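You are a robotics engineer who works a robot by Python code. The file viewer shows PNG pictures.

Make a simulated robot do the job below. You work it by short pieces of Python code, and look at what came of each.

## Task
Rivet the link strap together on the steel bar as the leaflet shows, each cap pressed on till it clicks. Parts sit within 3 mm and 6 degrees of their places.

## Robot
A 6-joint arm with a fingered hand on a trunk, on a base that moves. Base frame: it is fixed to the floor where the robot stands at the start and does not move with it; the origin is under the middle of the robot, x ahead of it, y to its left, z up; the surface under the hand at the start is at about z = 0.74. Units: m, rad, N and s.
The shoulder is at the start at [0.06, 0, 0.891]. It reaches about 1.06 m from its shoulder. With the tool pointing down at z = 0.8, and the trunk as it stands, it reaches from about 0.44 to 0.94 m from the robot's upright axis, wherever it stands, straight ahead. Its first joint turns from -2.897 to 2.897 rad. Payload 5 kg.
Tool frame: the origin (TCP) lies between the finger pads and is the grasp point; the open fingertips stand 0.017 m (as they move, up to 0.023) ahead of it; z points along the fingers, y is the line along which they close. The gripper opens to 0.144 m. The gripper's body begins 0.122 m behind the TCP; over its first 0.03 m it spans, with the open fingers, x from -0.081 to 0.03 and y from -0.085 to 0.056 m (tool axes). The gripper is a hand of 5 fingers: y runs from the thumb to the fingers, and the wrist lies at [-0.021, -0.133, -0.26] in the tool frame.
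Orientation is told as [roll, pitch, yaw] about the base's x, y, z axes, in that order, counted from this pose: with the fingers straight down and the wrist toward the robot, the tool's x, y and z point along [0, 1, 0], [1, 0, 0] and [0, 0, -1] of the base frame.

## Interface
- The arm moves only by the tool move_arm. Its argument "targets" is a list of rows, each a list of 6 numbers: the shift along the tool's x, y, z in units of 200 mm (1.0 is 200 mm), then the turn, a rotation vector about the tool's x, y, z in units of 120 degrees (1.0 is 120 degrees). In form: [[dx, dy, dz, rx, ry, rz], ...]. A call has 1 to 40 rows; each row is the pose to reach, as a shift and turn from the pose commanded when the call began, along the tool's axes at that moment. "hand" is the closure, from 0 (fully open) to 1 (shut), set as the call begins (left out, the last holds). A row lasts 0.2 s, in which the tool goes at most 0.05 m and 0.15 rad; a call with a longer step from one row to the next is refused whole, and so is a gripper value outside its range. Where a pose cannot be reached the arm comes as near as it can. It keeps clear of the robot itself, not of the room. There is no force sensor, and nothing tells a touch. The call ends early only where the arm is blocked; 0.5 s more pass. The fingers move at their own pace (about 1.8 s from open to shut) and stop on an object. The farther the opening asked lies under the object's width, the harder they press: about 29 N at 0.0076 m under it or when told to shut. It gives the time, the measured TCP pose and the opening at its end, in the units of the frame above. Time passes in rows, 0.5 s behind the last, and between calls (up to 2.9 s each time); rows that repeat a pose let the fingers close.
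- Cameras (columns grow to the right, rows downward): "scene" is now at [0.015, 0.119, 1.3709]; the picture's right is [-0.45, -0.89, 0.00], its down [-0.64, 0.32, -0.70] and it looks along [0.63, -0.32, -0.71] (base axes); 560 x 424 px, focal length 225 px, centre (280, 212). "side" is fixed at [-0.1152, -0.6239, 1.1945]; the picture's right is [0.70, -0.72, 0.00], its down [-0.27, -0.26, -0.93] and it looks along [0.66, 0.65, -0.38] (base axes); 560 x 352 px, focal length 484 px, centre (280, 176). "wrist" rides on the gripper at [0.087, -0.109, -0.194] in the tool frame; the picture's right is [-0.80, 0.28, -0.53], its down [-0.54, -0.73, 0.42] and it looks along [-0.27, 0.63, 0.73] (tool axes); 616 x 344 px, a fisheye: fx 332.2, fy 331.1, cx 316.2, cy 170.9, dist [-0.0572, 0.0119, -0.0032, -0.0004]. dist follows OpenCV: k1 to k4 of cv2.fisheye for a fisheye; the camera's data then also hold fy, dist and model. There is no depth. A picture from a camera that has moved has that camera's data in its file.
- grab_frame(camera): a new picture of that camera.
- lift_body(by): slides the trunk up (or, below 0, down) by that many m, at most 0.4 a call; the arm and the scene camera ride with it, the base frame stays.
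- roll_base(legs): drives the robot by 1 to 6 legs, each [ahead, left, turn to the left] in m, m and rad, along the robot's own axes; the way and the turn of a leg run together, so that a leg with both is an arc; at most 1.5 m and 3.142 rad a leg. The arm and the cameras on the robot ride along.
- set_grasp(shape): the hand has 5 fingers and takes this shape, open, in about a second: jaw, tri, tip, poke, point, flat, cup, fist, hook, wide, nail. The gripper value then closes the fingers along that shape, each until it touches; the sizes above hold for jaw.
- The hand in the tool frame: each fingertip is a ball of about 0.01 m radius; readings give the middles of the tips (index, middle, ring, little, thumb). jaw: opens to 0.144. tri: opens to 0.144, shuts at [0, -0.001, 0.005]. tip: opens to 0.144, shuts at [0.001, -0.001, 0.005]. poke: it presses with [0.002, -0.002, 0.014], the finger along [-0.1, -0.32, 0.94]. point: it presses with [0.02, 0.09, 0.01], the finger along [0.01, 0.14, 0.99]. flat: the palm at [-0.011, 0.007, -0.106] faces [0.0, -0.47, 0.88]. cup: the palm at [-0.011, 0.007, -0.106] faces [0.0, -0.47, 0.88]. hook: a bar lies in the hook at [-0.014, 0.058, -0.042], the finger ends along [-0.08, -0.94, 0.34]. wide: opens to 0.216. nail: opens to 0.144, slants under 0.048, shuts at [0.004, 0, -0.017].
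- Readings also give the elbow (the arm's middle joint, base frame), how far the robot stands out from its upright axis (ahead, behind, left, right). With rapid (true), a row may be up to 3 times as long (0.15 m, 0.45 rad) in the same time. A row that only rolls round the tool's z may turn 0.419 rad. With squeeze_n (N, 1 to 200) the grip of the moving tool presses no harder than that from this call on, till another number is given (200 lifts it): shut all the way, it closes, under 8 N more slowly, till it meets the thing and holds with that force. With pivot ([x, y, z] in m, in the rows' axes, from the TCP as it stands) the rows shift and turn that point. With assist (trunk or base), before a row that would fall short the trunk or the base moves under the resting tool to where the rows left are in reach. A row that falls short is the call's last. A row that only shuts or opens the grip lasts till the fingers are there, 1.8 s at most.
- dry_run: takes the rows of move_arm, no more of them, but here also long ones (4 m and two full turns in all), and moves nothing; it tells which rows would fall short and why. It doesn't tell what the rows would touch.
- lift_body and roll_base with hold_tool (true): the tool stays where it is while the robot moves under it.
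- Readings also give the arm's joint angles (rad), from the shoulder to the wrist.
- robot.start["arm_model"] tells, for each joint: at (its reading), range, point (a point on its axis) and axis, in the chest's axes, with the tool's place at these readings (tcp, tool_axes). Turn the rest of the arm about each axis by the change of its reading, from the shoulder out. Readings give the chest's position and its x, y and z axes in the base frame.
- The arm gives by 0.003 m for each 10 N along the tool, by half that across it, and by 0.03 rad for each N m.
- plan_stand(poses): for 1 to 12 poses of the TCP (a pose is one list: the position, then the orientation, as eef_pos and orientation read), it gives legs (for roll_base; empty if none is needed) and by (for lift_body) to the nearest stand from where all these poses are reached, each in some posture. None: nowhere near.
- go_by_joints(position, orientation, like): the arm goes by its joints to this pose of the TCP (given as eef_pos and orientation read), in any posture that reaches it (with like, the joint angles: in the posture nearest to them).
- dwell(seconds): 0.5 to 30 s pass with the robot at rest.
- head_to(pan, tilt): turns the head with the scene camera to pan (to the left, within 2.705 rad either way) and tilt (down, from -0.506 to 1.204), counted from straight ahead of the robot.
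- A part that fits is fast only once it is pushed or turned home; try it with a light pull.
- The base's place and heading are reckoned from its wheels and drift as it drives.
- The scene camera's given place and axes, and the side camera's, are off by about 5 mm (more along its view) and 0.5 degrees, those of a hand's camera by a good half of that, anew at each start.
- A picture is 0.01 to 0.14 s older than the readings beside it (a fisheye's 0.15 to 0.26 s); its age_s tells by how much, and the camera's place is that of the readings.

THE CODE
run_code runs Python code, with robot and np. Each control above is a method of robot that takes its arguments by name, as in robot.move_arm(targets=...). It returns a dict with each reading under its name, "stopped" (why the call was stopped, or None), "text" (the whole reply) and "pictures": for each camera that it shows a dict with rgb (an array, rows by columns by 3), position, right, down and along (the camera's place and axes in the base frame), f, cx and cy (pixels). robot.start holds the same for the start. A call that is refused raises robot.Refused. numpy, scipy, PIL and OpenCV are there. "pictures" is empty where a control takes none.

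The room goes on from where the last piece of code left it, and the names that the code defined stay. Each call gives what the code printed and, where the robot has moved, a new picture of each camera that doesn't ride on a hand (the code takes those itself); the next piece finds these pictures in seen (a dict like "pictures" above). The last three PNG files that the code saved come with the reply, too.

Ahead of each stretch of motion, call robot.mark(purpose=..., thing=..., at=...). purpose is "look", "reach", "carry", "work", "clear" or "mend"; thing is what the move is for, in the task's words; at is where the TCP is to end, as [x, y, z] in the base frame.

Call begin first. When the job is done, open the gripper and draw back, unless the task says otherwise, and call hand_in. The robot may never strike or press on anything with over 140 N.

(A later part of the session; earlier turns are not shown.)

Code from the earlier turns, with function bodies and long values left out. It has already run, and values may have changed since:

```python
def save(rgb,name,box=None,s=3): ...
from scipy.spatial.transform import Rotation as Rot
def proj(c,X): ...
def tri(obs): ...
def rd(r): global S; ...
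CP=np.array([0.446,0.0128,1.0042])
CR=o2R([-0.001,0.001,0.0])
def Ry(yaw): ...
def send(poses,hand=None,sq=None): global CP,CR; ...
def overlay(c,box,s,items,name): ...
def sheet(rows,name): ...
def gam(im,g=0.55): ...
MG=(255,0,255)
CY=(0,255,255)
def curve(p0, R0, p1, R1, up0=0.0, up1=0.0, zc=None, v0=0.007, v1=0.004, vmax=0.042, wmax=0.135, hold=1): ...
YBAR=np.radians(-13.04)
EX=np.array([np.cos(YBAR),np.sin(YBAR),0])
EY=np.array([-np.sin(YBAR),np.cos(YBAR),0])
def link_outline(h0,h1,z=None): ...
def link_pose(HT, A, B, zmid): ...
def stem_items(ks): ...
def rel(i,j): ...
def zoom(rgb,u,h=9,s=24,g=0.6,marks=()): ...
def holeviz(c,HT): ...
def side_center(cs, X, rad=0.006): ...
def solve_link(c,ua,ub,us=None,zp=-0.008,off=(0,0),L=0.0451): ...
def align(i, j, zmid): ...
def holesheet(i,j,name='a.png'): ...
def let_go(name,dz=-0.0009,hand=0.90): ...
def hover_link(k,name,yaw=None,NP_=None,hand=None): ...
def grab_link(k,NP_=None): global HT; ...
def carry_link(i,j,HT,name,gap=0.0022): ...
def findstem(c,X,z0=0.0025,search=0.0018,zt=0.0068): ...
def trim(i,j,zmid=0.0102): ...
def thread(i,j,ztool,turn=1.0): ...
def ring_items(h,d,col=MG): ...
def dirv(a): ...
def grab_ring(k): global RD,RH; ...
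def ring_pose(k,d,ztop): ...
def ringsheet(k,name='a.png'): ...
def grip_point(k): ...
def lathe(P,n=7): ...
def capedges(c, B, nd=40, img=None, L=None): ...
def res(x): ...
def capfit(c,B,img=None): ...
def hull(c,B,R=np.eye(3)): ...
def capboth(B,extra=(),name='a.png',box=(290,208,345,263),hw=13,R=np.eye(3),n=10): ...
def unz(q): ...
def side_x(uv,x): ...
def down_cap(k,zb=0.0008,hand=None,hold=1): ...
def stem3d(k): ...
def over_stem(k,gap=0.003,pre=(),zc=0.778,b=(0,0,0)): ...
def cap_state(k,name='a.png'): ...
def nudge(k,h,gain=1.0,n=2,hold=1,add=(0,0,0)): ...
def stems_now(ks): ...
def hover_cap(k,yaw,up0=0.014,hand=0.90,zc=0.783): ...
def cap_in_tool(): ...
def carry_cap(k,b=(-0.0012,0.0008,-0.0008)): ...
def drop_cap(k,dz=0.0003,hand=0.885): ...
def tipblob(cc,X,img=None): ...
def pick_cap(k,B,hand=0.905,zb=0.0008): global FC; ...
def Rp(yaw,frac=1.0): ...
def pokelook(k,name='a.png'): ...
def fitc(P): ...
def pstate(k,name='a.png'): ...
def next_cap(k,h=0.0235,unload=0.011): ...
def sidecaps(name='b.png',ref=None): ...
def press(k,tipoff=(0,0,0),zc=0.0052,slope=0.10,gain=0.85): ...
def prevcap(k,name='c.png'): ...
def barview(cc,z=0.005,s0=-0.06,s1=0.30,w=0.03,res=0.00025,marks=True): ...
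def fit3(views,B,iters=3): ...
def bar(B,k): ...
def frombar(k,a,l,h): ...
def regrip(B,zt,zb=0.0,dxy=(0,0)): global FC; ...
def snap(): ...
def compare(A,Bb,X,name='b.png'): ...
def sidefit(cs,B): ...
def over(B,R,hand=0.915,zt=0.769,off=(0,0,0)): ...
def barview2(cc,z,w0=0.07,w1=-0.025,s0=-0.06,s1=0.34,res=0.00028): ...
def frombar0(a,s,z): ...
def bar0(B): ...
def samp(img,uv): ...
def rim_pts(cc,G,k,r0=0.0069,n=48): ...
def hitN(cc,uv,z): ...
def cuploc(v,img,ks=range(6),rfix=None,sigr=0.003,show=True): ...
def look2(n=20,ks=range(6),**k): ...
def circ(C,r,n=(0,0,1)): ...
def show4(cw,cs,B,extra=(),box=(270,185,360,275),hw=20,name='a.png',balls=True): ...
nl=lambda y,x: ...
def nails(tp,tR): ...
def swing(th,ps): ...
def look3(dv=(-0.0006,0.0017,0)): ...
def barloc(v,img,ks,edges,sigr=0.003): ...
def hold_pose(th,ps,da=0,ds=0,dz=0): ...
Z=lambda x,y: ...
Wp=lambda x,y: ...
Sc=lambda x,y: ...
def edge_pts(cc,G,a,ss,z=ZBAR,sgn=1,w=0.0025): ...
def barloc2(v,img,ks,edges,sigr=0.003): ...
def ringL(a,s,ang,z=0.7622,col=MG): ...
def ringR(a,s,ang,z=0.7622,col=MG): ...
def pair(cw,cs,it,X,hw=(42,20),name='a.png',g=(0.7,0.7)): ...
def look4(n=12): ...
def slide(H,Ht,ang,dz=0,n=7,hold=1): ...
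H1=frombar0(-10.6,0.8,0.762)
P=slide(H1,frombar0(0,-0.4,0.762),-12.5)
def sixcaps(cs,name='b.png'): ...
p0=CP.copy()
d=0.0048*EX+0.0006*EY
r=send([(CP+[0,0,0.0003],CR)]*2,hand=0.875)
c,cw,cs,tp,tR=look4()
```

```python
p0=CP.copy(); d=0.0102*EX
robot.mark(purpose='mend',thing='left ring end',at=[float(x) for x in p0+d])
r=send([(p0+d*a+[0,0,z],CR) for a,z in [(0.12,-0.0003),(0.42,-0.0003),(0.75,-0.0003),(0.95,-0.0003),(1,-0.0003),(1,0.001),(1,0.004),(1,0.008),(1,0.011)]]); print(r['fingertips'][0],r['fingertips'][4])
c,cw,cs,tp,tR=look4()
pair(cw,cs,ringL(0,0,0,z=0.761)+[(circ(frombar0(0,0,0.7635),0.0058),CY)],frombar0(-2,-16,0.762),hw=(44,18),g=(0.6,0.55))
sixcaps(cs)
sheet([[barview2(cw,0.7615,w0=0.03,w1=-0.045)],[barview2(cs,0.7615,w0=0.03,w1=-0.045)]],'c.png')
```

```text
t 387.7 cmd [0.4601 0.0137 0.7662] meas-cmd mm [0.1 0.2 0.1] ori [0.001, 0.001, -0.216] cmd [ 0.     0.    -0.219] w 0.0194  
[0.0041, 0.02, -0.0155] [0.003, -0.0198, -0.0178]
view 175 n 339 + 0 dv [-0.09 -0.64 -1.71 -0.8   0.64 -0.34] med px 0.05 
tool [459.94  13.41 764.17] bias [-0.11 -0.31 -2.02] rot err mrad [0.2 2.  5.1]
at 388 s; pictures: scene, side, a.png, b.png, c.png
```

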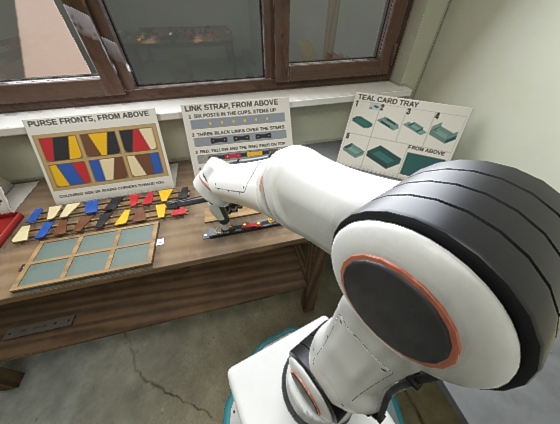

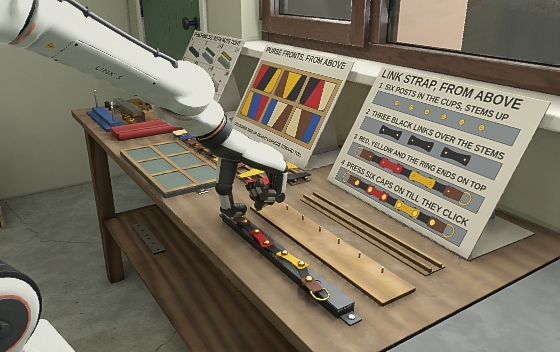

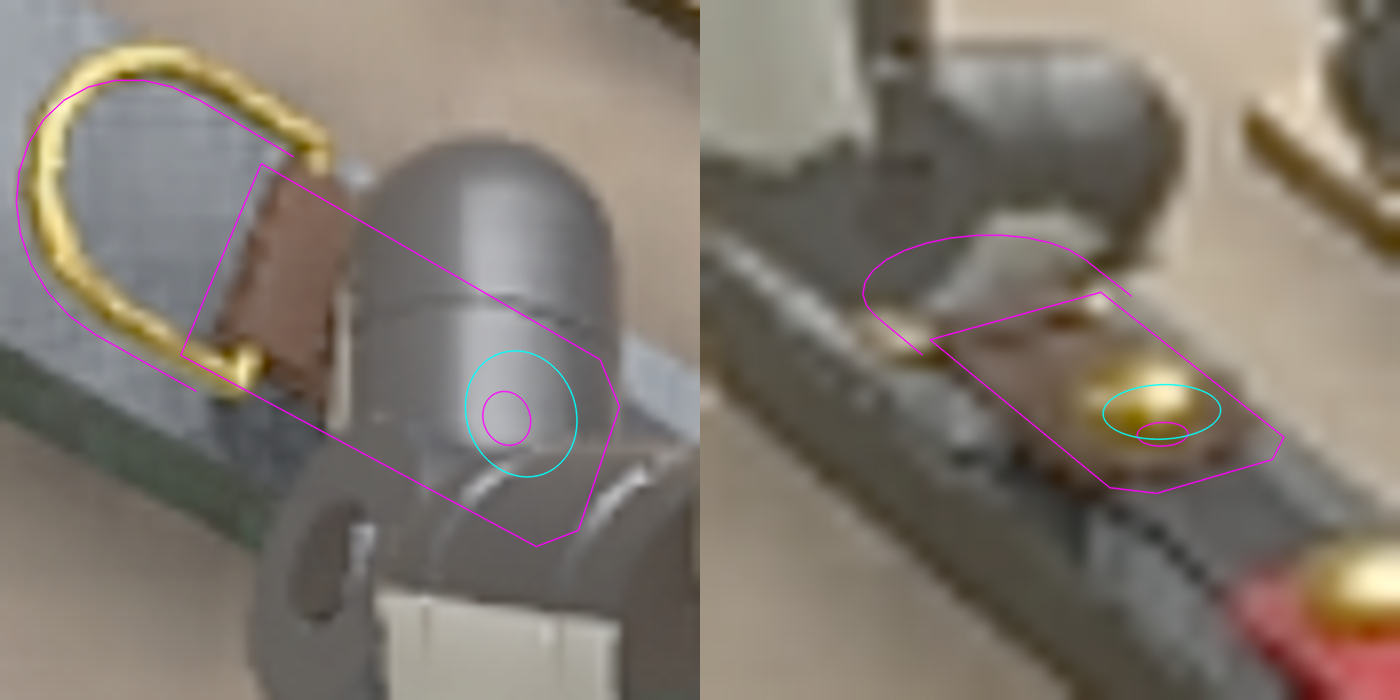

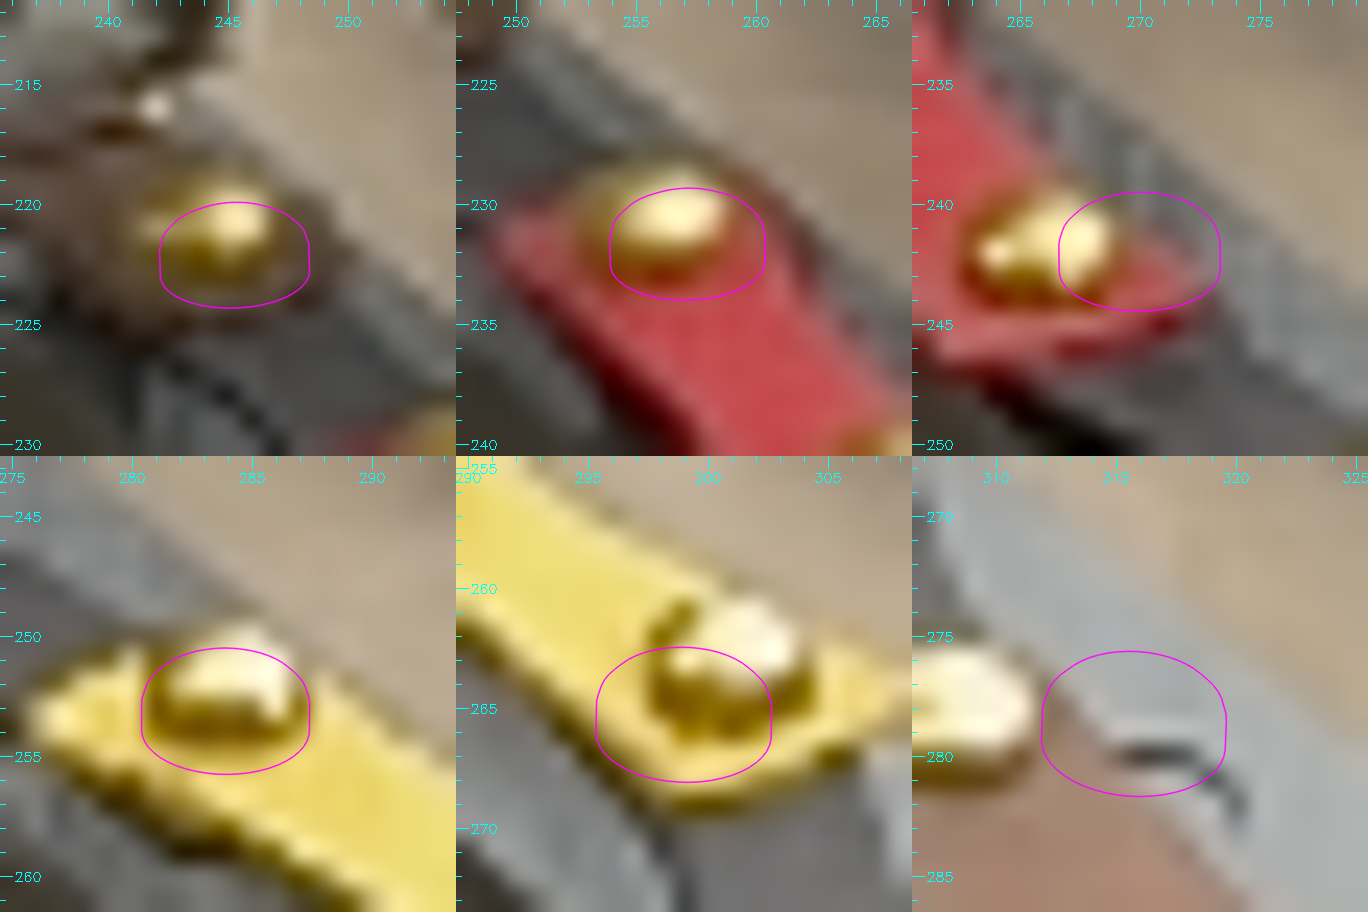

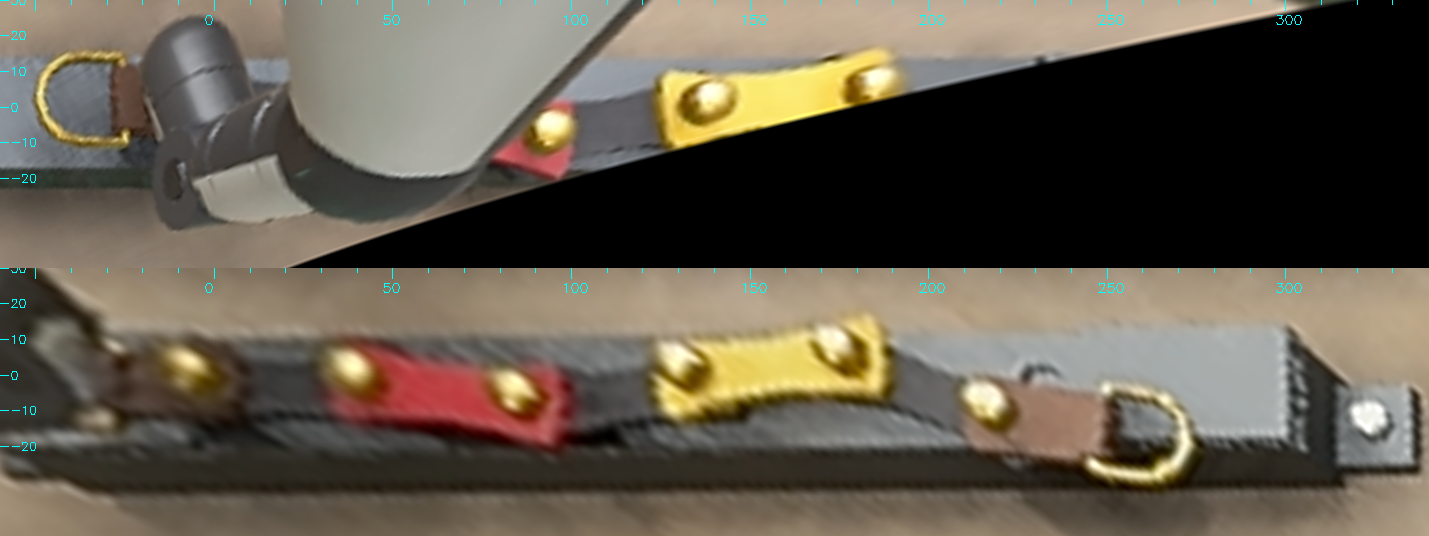

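```python
def Rg(ang,pitch=-1.0):
    R=Ry(YBAR+np.radians(ang)); R1=R@Rot.from_rotvec([np.radians(pitch),0,0]).as_matrix(); return R1   # pitch<0 lowers the thumb side
RG=Rg(-8); print((RG@[0,-0.04,0])[2])
G=frombar0(-4.5,67.5,0.769); tgt=G-RG@np.array([0.0038,0.0,0]); tgt[2]=0.7655
robot.mark(purpose='mend',thing='red link',at=[float(tgt[0]),float(tgt[1]),0.750])
r=send(curve(CP,CR,tgt,RG,up0=0.002,up1=0.002,zc=0.774,v0=0.007,v1=0.006,hold=2))
c,cw,cs,tp,tR=look4()
sheet([[barview2(cw,0.7627,w0=0.03,w1=-0.045)],[barview2(cs,0.7627,w0=0.03,w1=-0.045)]],'c.png')
save(gam(cw['rgb'],0.75),'b.png',box=(190,130,440,344),s=5)
```

```text
-0.0006980962574913404
t 389.4 cmd [ 0.414  -0.0644  0.7655] meas-cmd mm [0.5 0.1 0. ] ori [0.002, -0.016, -0.365] cmd [-0.    -0.017 -0.367] w 0.0194  
view 176 n 241 + 0 dv [-0.06 -1.62  0.76  1.81 -1.63  0.1 ] med px 0.08 
tool [414.29 -64.99 764.75] bias [ 0.27 -0.6  -0.75] rot err mrad [2.  1.4 2.2]
at 389 s; pictures: scene, side, c.png, b.png
```

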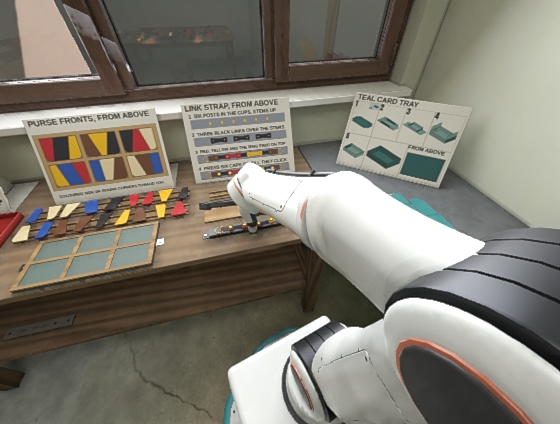

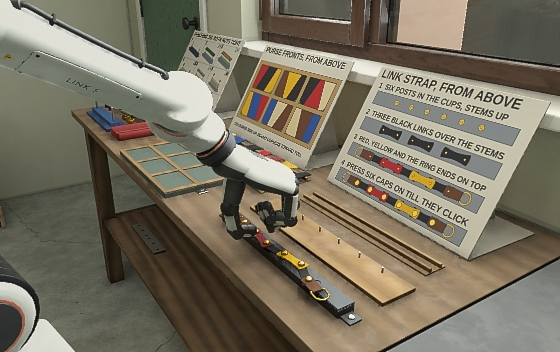

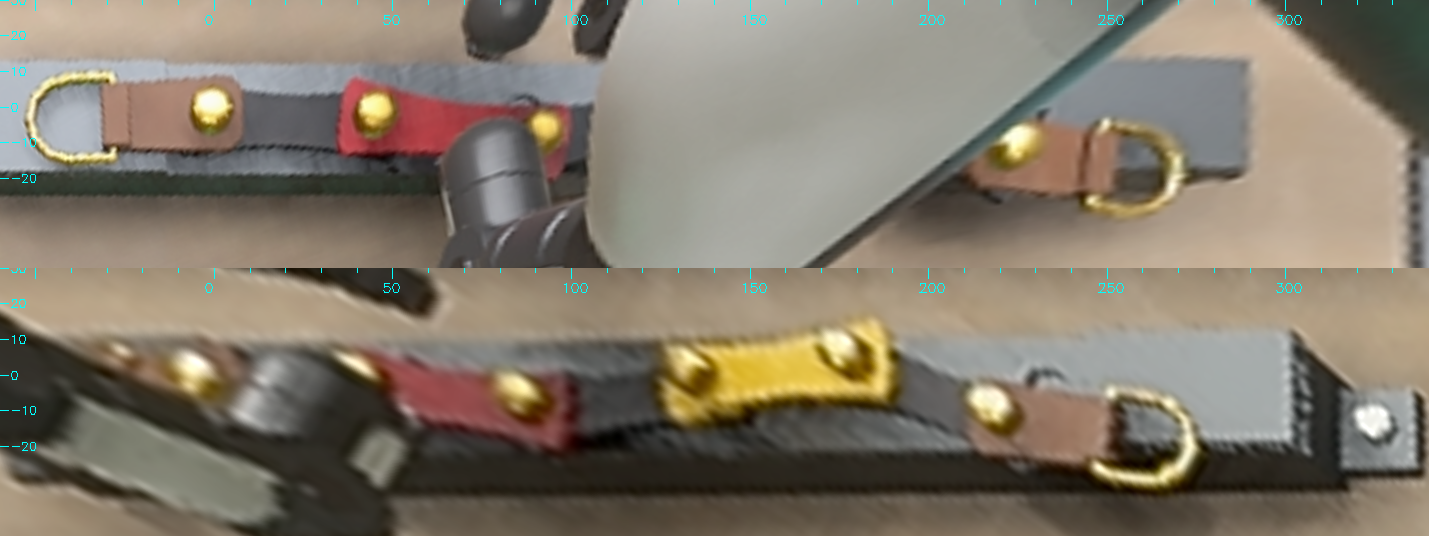

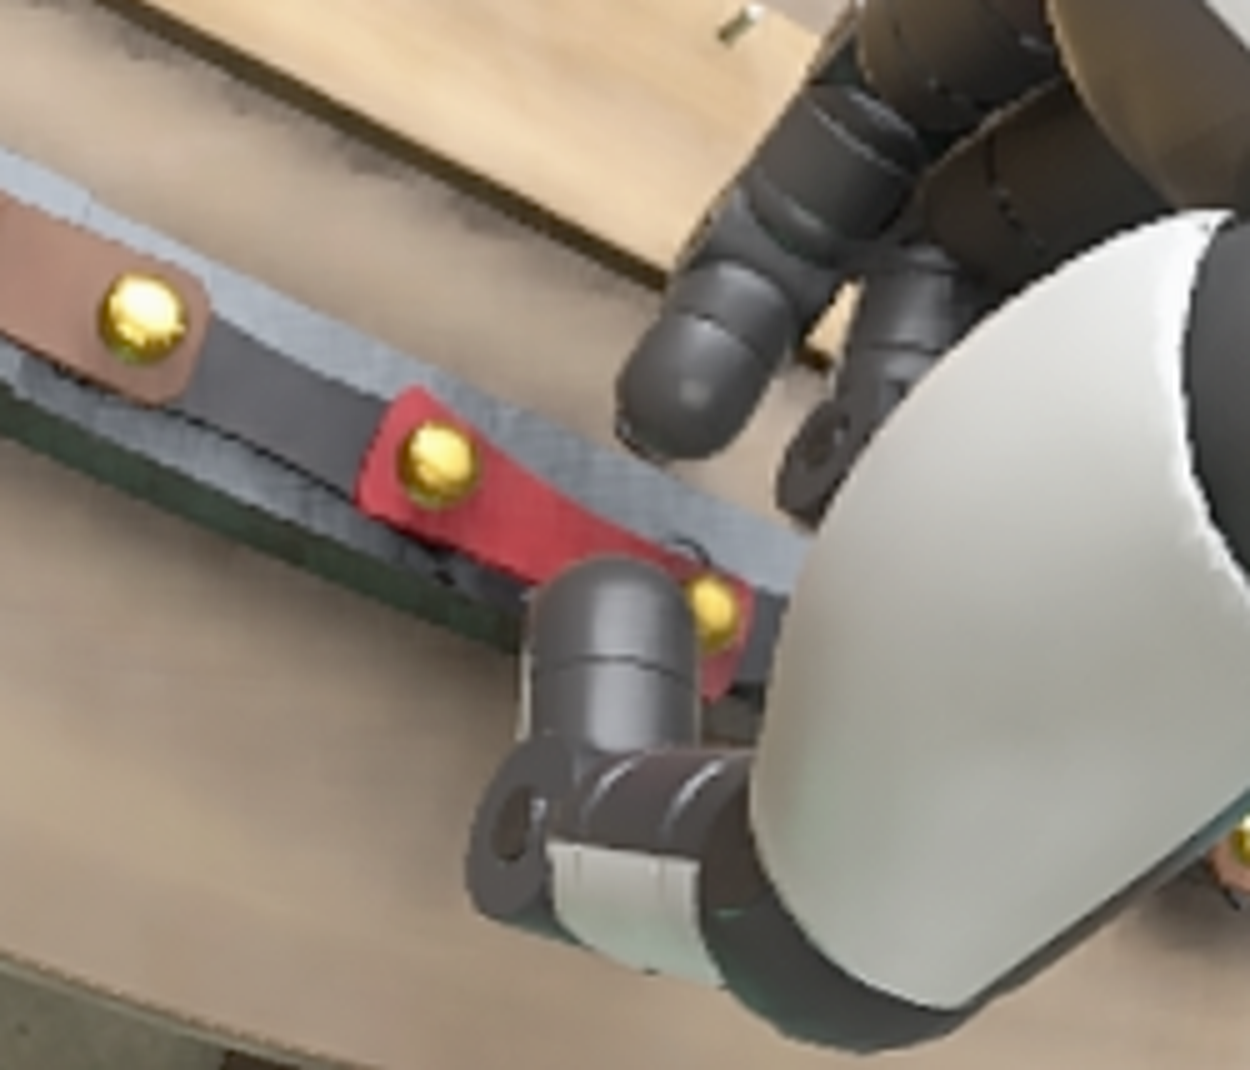

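```python
def capw(cw,a,s,z):
    B=frombar0(a,s,z)
    for i in range(3): B,n,e=capfit(cw,B)
    return B,n,e
CB={}
for k,(a,s) in enumerate([(-1.8,-0.8),(-2.8,44.4),(-8,90)]):
    B,n,e=capw(cw,a,s,0.7627); CB[k]=B; print(k+1,bar0(B),n,e,'side',bar0(sidefit(cs,B+[0,0,0.0006])))
it=[(hull(cw,CB[k]),MG) for k in CB]+[(link_outline(CB[1],CB[2]),CY)]
cg=dict(cw); cg['rgb']=gam(cw['rgb'],0.75); overlay(cg,(200,175,350,280),8,it,'a.png')
```

```text
1 [ -2.07  -1.04 762.7 ] 39 0.36 side [ -3.81   2.28 763.3 ]
2 [ -3.24  44.72 762.7 ] 34 0.5 side [ -4.83  44.31 763.3 ]
3 [ -9.34  89.3  762.7 ] 20 0.31 side [ -9.2   88.26 763.3 ]
at 389 s; pictures: a.png
```

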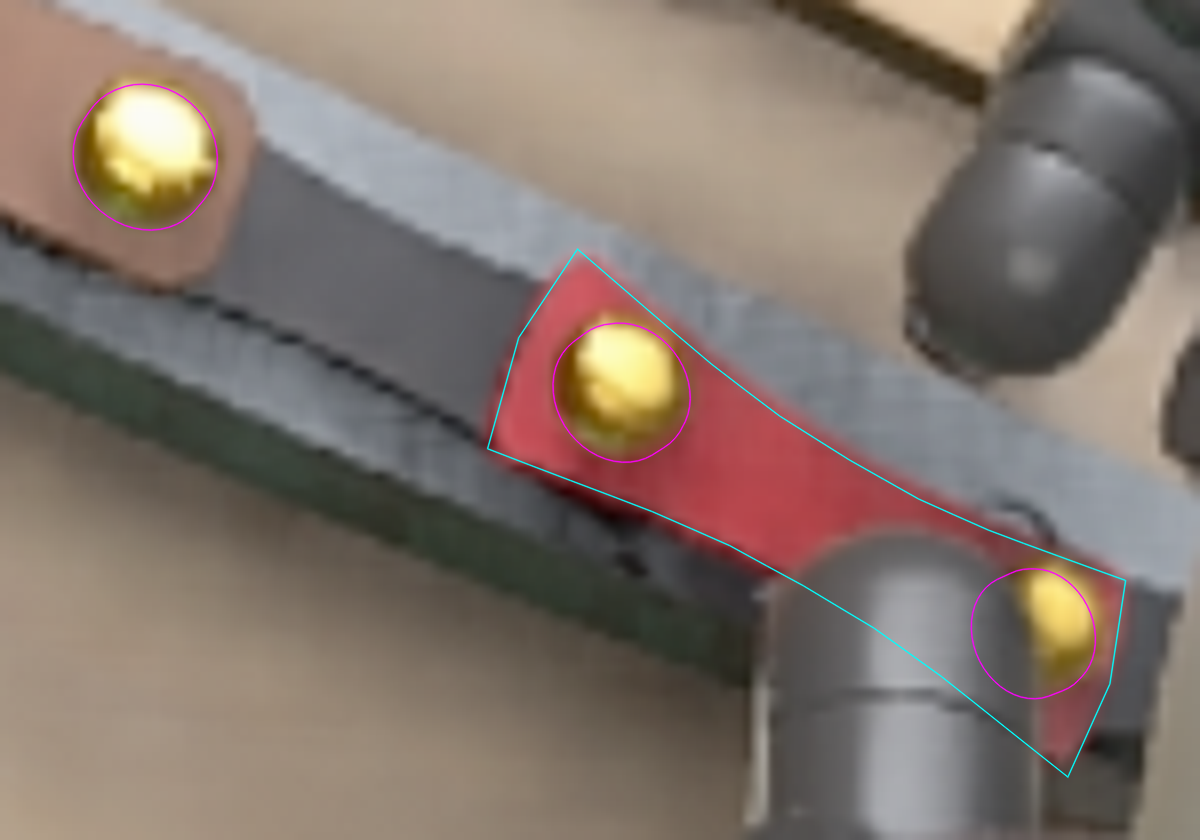

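```python
G=frombar0(-5.85,67.1,0.7627); tgt=G-tR@np.array([0.0038,-0.0006,0]); tgt[2]=0.7502
d=tgt-tp; print(np.round(d*1000,2)); p0=CP.copy(); d[2]-=0.0004
r=send([(p0+d*[0.7,0.7,0.3],CR),(p0+d*[1,1,0.62],CR),(p0+d*[1,1,0.87],CR),(p0+d,CR),(p0+d,CR)])
c,cw,cs,tp,tR=look4(); print('link middle in tool',np.round(tR.T@(G-tp)*1000,2),S['fingertips'][0],S['fingertips'][4])
pair(cw,cs,[(link_outline(frombar0(-3,44.7,0.7627),frombar0(-8.7,89.4,0.7627)),MG)]+nails(tp,tR),G,hw=(50,22))
```

```text
[ -0.93   1.08 -14.55]
t 390.5 cmd [ 0.4131 -0.0633  0.7506] meas-cmd mm [-1.2 -1.   0. ] ori [0.0, -0.016, -0.365] cmd [-0.    -0.017 -0.367] w 0.0194  
view 177 n 199 + 0 dv [ 0.09 -0.26 -0.33 -0.26  0.76 -2.01] med px 0.05 
tool [413.37 -63.36 752.06] bias [ 0.27 -0.05  1.51] rot err mrad [-1.4  4.   2.5]
link middle in tool [  3.25  -0.25 -10.65] [0.0041, 0.02, -0.0155] [0.003, -0.0198, -0.0178]
at 391 s; pictures: scene, side, a.png
```

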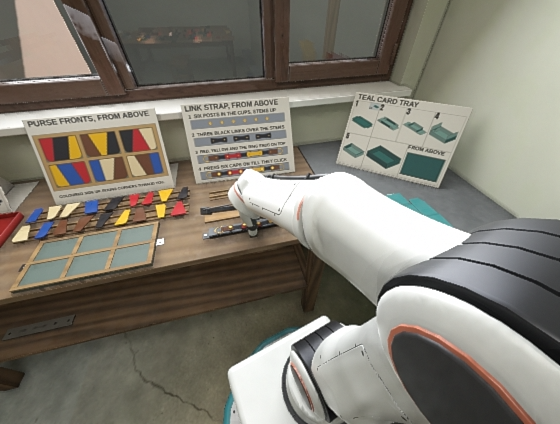

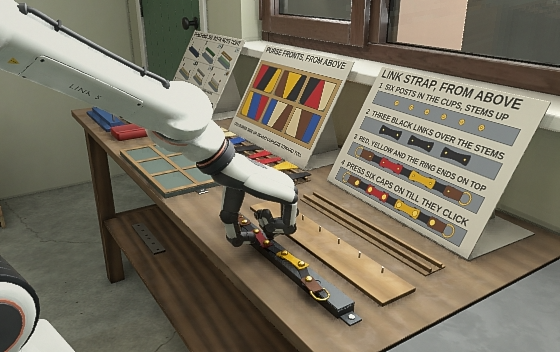

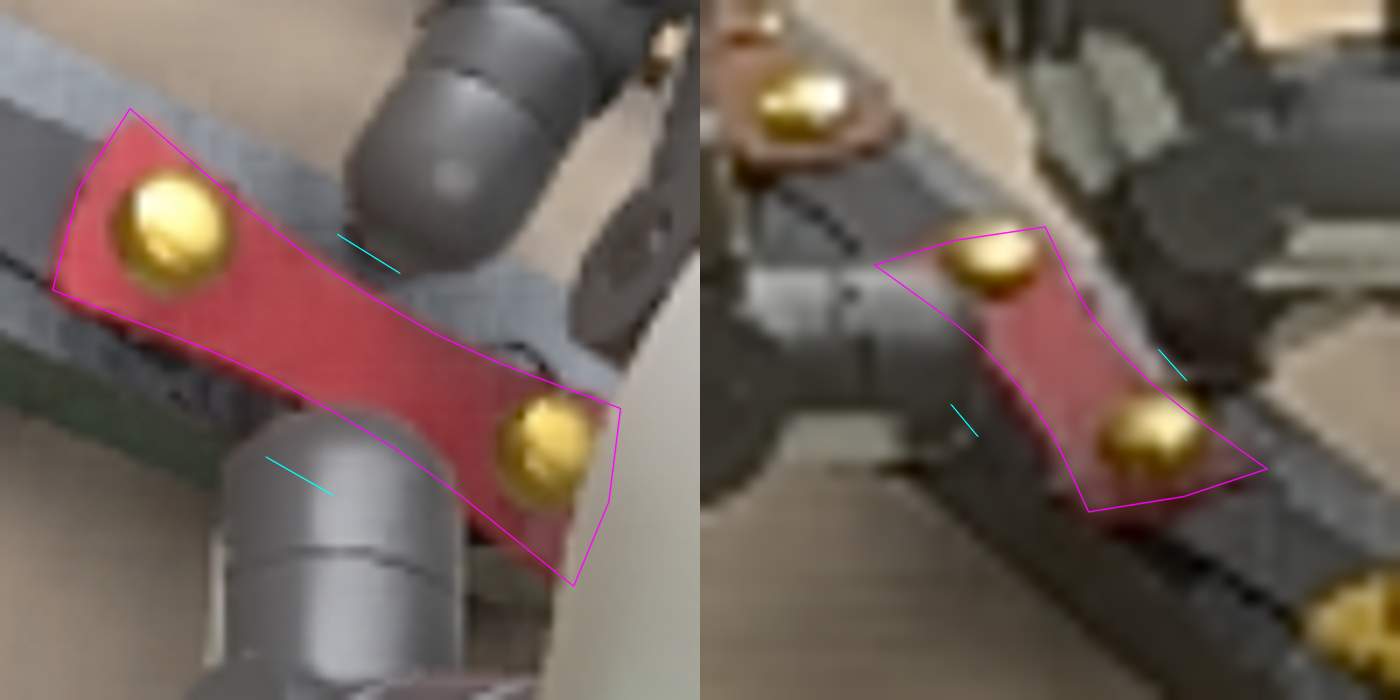

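```python
r=send([(CP,CR)]*2,hand=1.0,sq=5); print(r['fingertips'][0],r['fingertips'][4])
c,cw,cs,tp,tR=look4()
for k,(a,s) in enumerate([(-2,-1),(-3,44.7),(-8.7,89.4)]):
    B,n,e=capw(cw,a,s,0.7627); CB[k]=B; print(k+1,bar0(B),n,e,'side',bar0(sidefit(cs,B+[0,0,0.0006])))
pair(cw,cs,[(link_outline(CB[1],CB[2]),MG)],G,hw=(50,22))
sheet([[barview2(cw,0.7627,w0=0.03,w1=-0.045)],[barview2(cs,0.7627,w0=0.03,w1=-0.045)]],'c.png')
```

```text
t 392.0 cmd [ 0.4131 -0.0633  0.7506] meas-cmd mm [-0.2 -1.5  0.2] ori [0.0, -0.016, -0.365] cmd [-0.    -0.017 -0.367] w 0.007  
[0.0052, 0.0118, -0.0166] [0.0038, -0.0149, -0.0191]
view 178 n 212 + 0 dv [ 0.1   0.23 -0.57 -1.71  0.39  0.49] med px 0.07 
tool [413.14 -64.08 751.83] bias [ 0.04 -0.77  1.28] rot err mrad [-0.8  3.   2.2]
1 [ -2.24  -1.21 762.7 ] 35 0.39 side [ -3.85   1.34 763.3 ]
2 [ -4.84  44.63 762.7 ] 35 0.44 side [ -8.3   43.81 763.3 ]
3 [ -9.52  89.3  762.7 ] 29 0.36 side [-10.29  91.85 763.3 ]
at 393 s; pictures: scene, side, a.png, c.png
```

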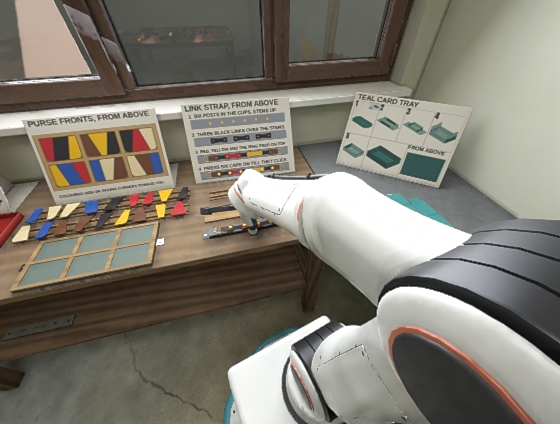

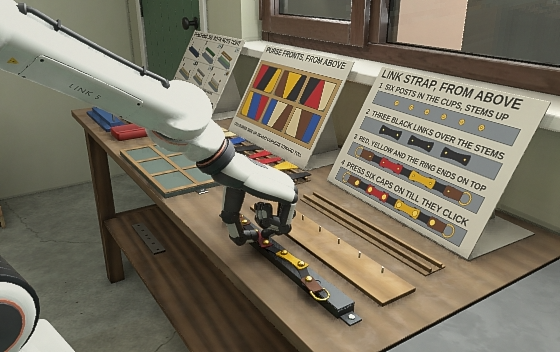

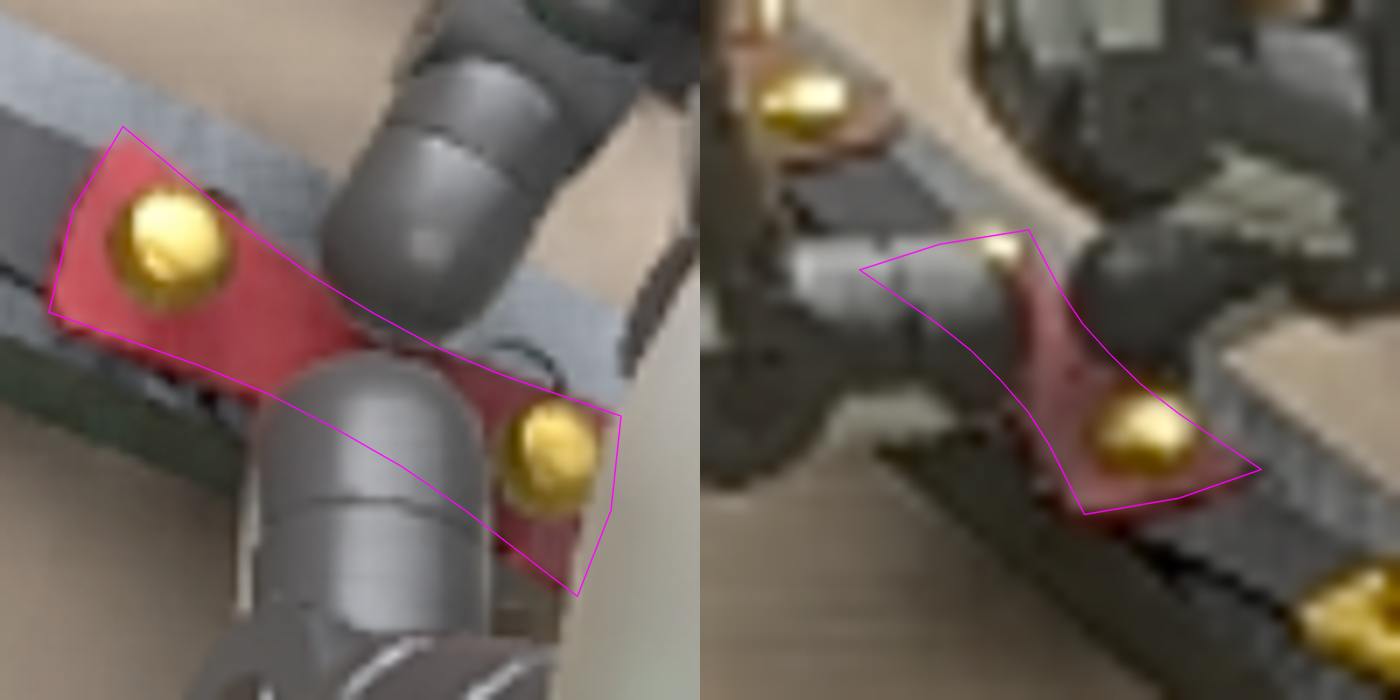

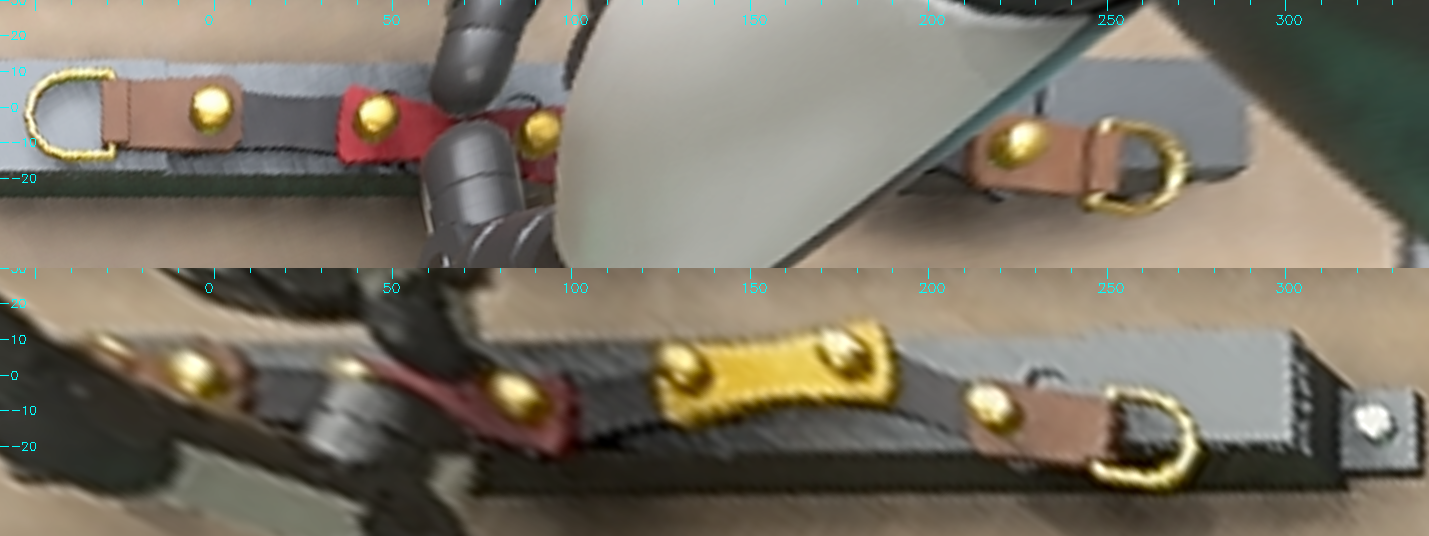

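```python
Hm=(CB[1]+CB[2])/2; P=slide(Hm,frombar0(0,67.5,0.7627),6.0,dz=0.0004,n=6)
robot.mark(purpose='mend',thing='red link',at=[float(x) for x in P[-1][0]])
r=send(P); print(r['fingertips'][0],r['fingertips'][4])
c,cw,cs,tp,tR=look4()
for k,(a,s) in enumerate([(-1,-0.5),(0,45),(0,90)]):
    B,n,e=capw(cw,a,s,0.7625); CB[k]=B; print(k+1,bar(B,k),n,e)
pair(cw,cs,[(link_outline(frombar(1,0,0,6.6),frombar(2,0,0,6.6)),MG)],frombar0(0,67.5,0.7627),hw=(50,22))
sixcaps(cs)
sheet([[barview2(cw,0.7627,w0=0.03,w1=-0.045)],[barview2(cs,0.7627,w0=0.03,w1=-0.045)]],'c.png')
```

```text
t 394.5 cmd [ 0.4204 -0.0654  0.751 ] meas-cmd mm [-0.   0.3  0.8] ori [0.002, -0.016, -0.265] cmd [-0.    -0.017 -0.262] w 0.0002  
[0.0051, 0.0082, -0.0148] [0.0036, -0.0104, -0.0182]
view 179 n 221 + 0 dv [-0.71  0.3  -0.53  0.93  0.67  1.15] med px 0.05 
tool [419.57 -65.15 750.8 ] bias [-0.86  0.26 -0.15] rot err mrad [ 2.   3.1 -3.1]
1 [-0.77  0.08  6.6 ] 35 0.48
2 [-0.83  0.52  6.6 ] 28 0.31
3 [-0.1  -0.16  6.6 ] 31 0.41
at 402 s; pictures: scene, side, a.png, b.png, c.png
```

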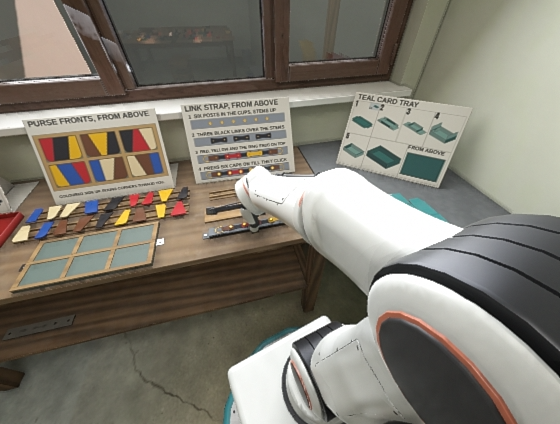

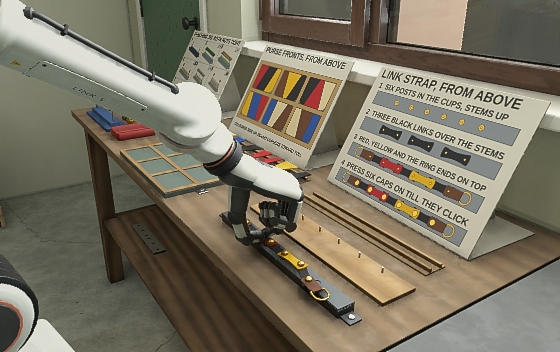

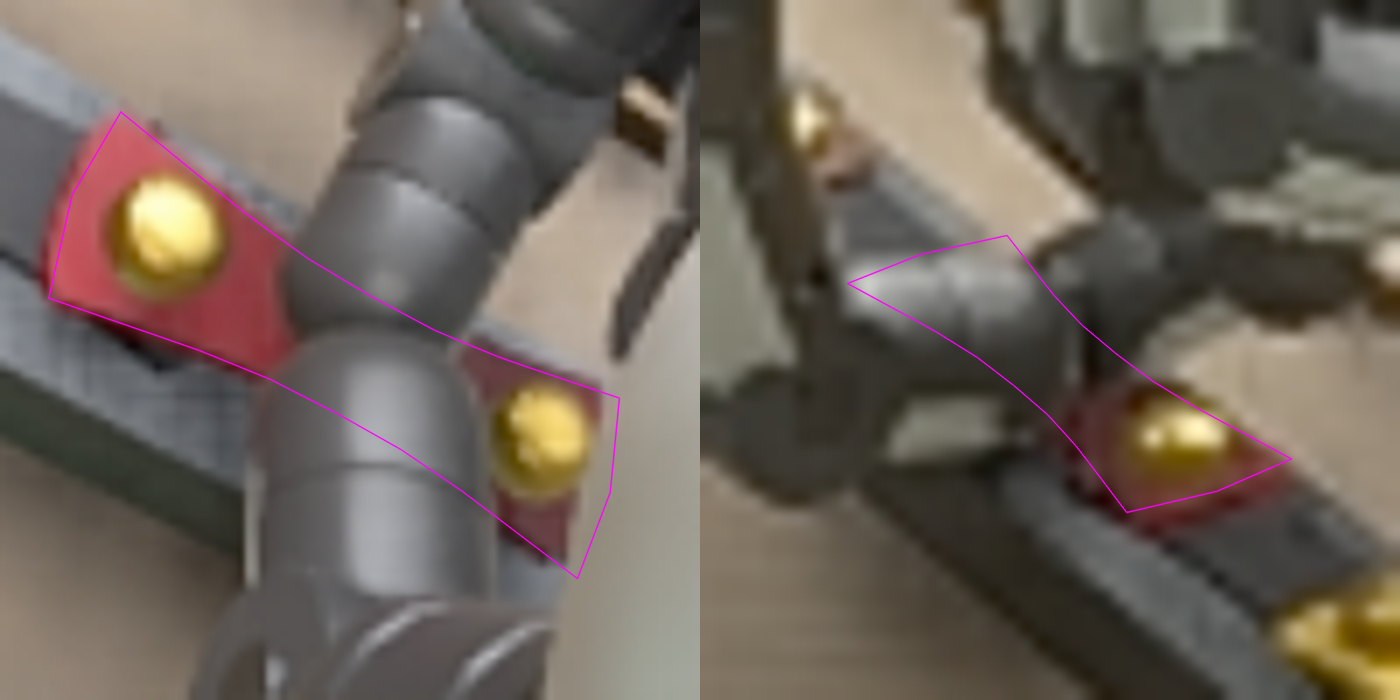

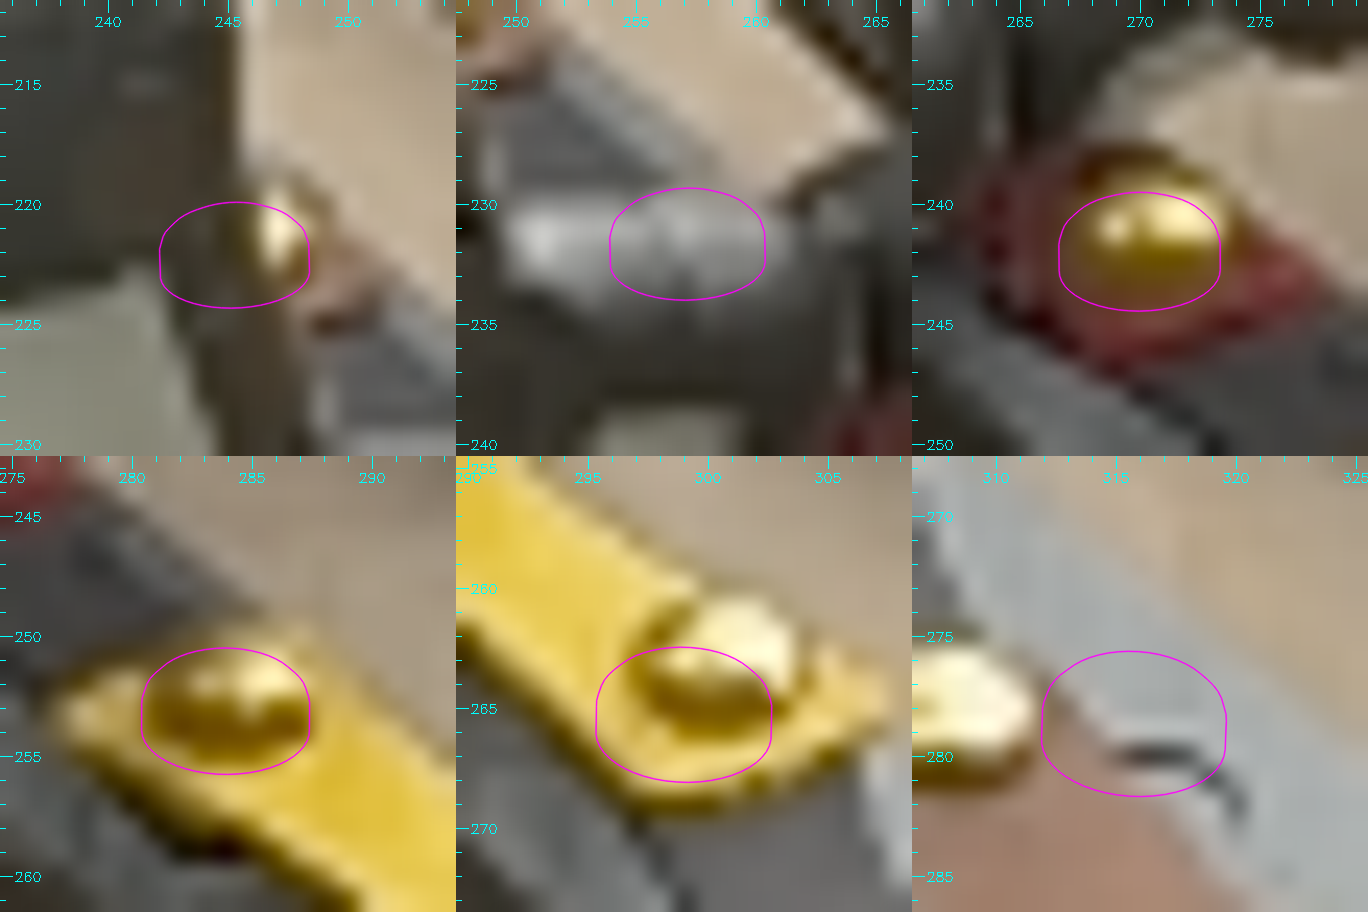

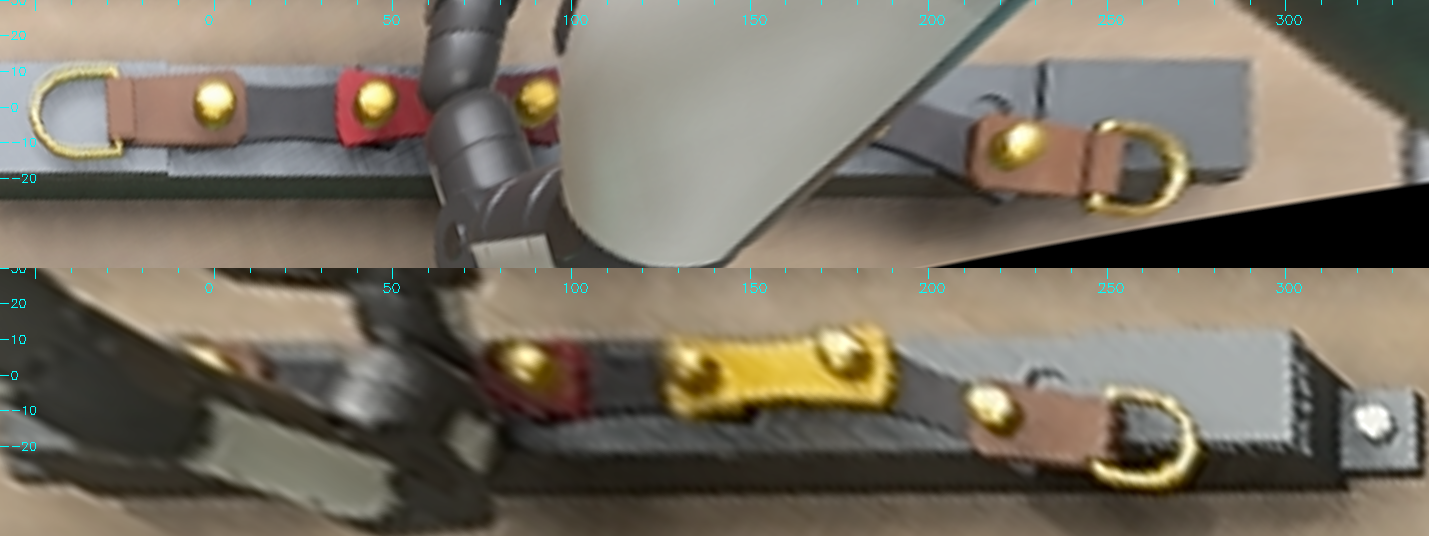

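```python
c,cw,cs,tp,tR=look4()
for k in range(3):
    B,n,e=capw(cw,0,45*k,0.7625); CB[k]=B; print(k+1,bar(B,k),n,e)
for k in (2,3):
    u=proj(cs,frombar(k,0,0,7.2)); print(k+1,'side px of a seated cap',np.round(u,2))
X,e=tri([(cw,proj(cw,CB[2]+[0,0,0.0022])),(cs,np.array([270.3,240.4+0.4]))]); print(bar(X-[0,0,0.0022],2),e)
sheet([[zoom(cs['rgb'],(268,238),h=17,s=20,g=0.55),zoom(cw['rgb'],(318,228),h=35,s=10,g=0.6)[:700,:700]]],'a.png')
```

```text
view 180 n 228 + 0 dv [ 0.42 -0.36  0.14  0.28  0.16 -0.52] med px 0.05 
tool [419.66 -65.21 750.49] bias [-0.76  0.19 -0.46] rot err mrad [ 2.4  2.3 -3. ]
1 [-0.68 -0.02  6.6 ] 39 0.49
2 [-0.86  0.51  6.6 ] 32 0.44
3 [-0.29  0.05  6.6 ] 29 0.42
3 side px of a seated cap [269.98 241.67]
4 side px of a seated cap [283.9 252.8]
[ 0.21 -0.19  6.51] [array([ 0.33, -0.44]), array([-0.17,  0.15])]
at 412 s; pictures: a.png
```

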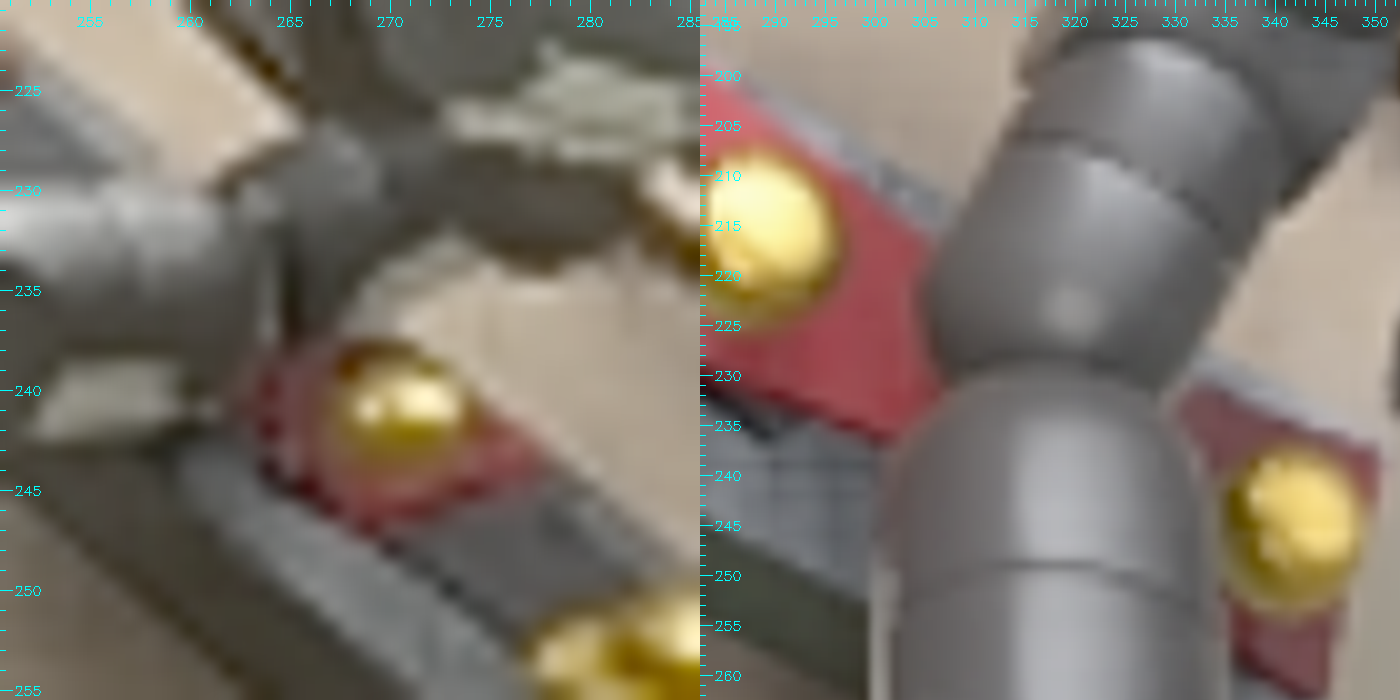

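```python
p0=CP.copy(); d=0.0004*EX
r=send([(p0+d+[0,0,z],CR) for z in (-0.0006,-0.0013,-0.0018,-0.0018)],hand=0.962); print(r['fingertips'][0],r['fingertips'][4])
c,cw,cs,tp,tR=look4(n=6)
for k in range(3):
    B,n,e=capw(cw,0,45*k,0.7609); CB[k]=B; print(k+1,bar(B,k),n,e)
pair(cw,cs,[(link_outline(frombar(1,0,0,5),frombar(2,0,0,5)),MG)],frombar0(0,67.5,0.7627),hw=(50,22))
sixcaps(cs)
sheet([[barview2(cw,0.761,w0=0.03,w1=-0.045)],[barview2(cs,0.761,w0=0.03,w1=-0.045)]],'c.png')
```

```text
t 416.2 cmd [ 0.4208 -0.0655  0.7492] meas-cmd mm [-1.5  0.8  0.8] ori [0.002, -0.016, -0.265] cmd [-0.    -0.017 -0.262] w 0.006  
[0.0049, 0.0129, -0.0172] [0.0026, -0.0136, -0.0181]
view 181 n 222 + 0 dv [ 1.38  0.53 -0.89 -1.06  0.14  1.22] med px 0.05 
tool [419.76 -64.66 749.85] bias [-1.06  0.84  0.69] rot err mrad [ 2.1  1.7 -2.7]
1 [-1.47  0.27  5.  ] 34 0.5
2 [-1.7   0.34  5.  ] 32 0.47
3 [-0.6  -0.24  5.  ] 19 0.49
at 423 s; pictures: scene, side, a.png, b.png, c.png
```

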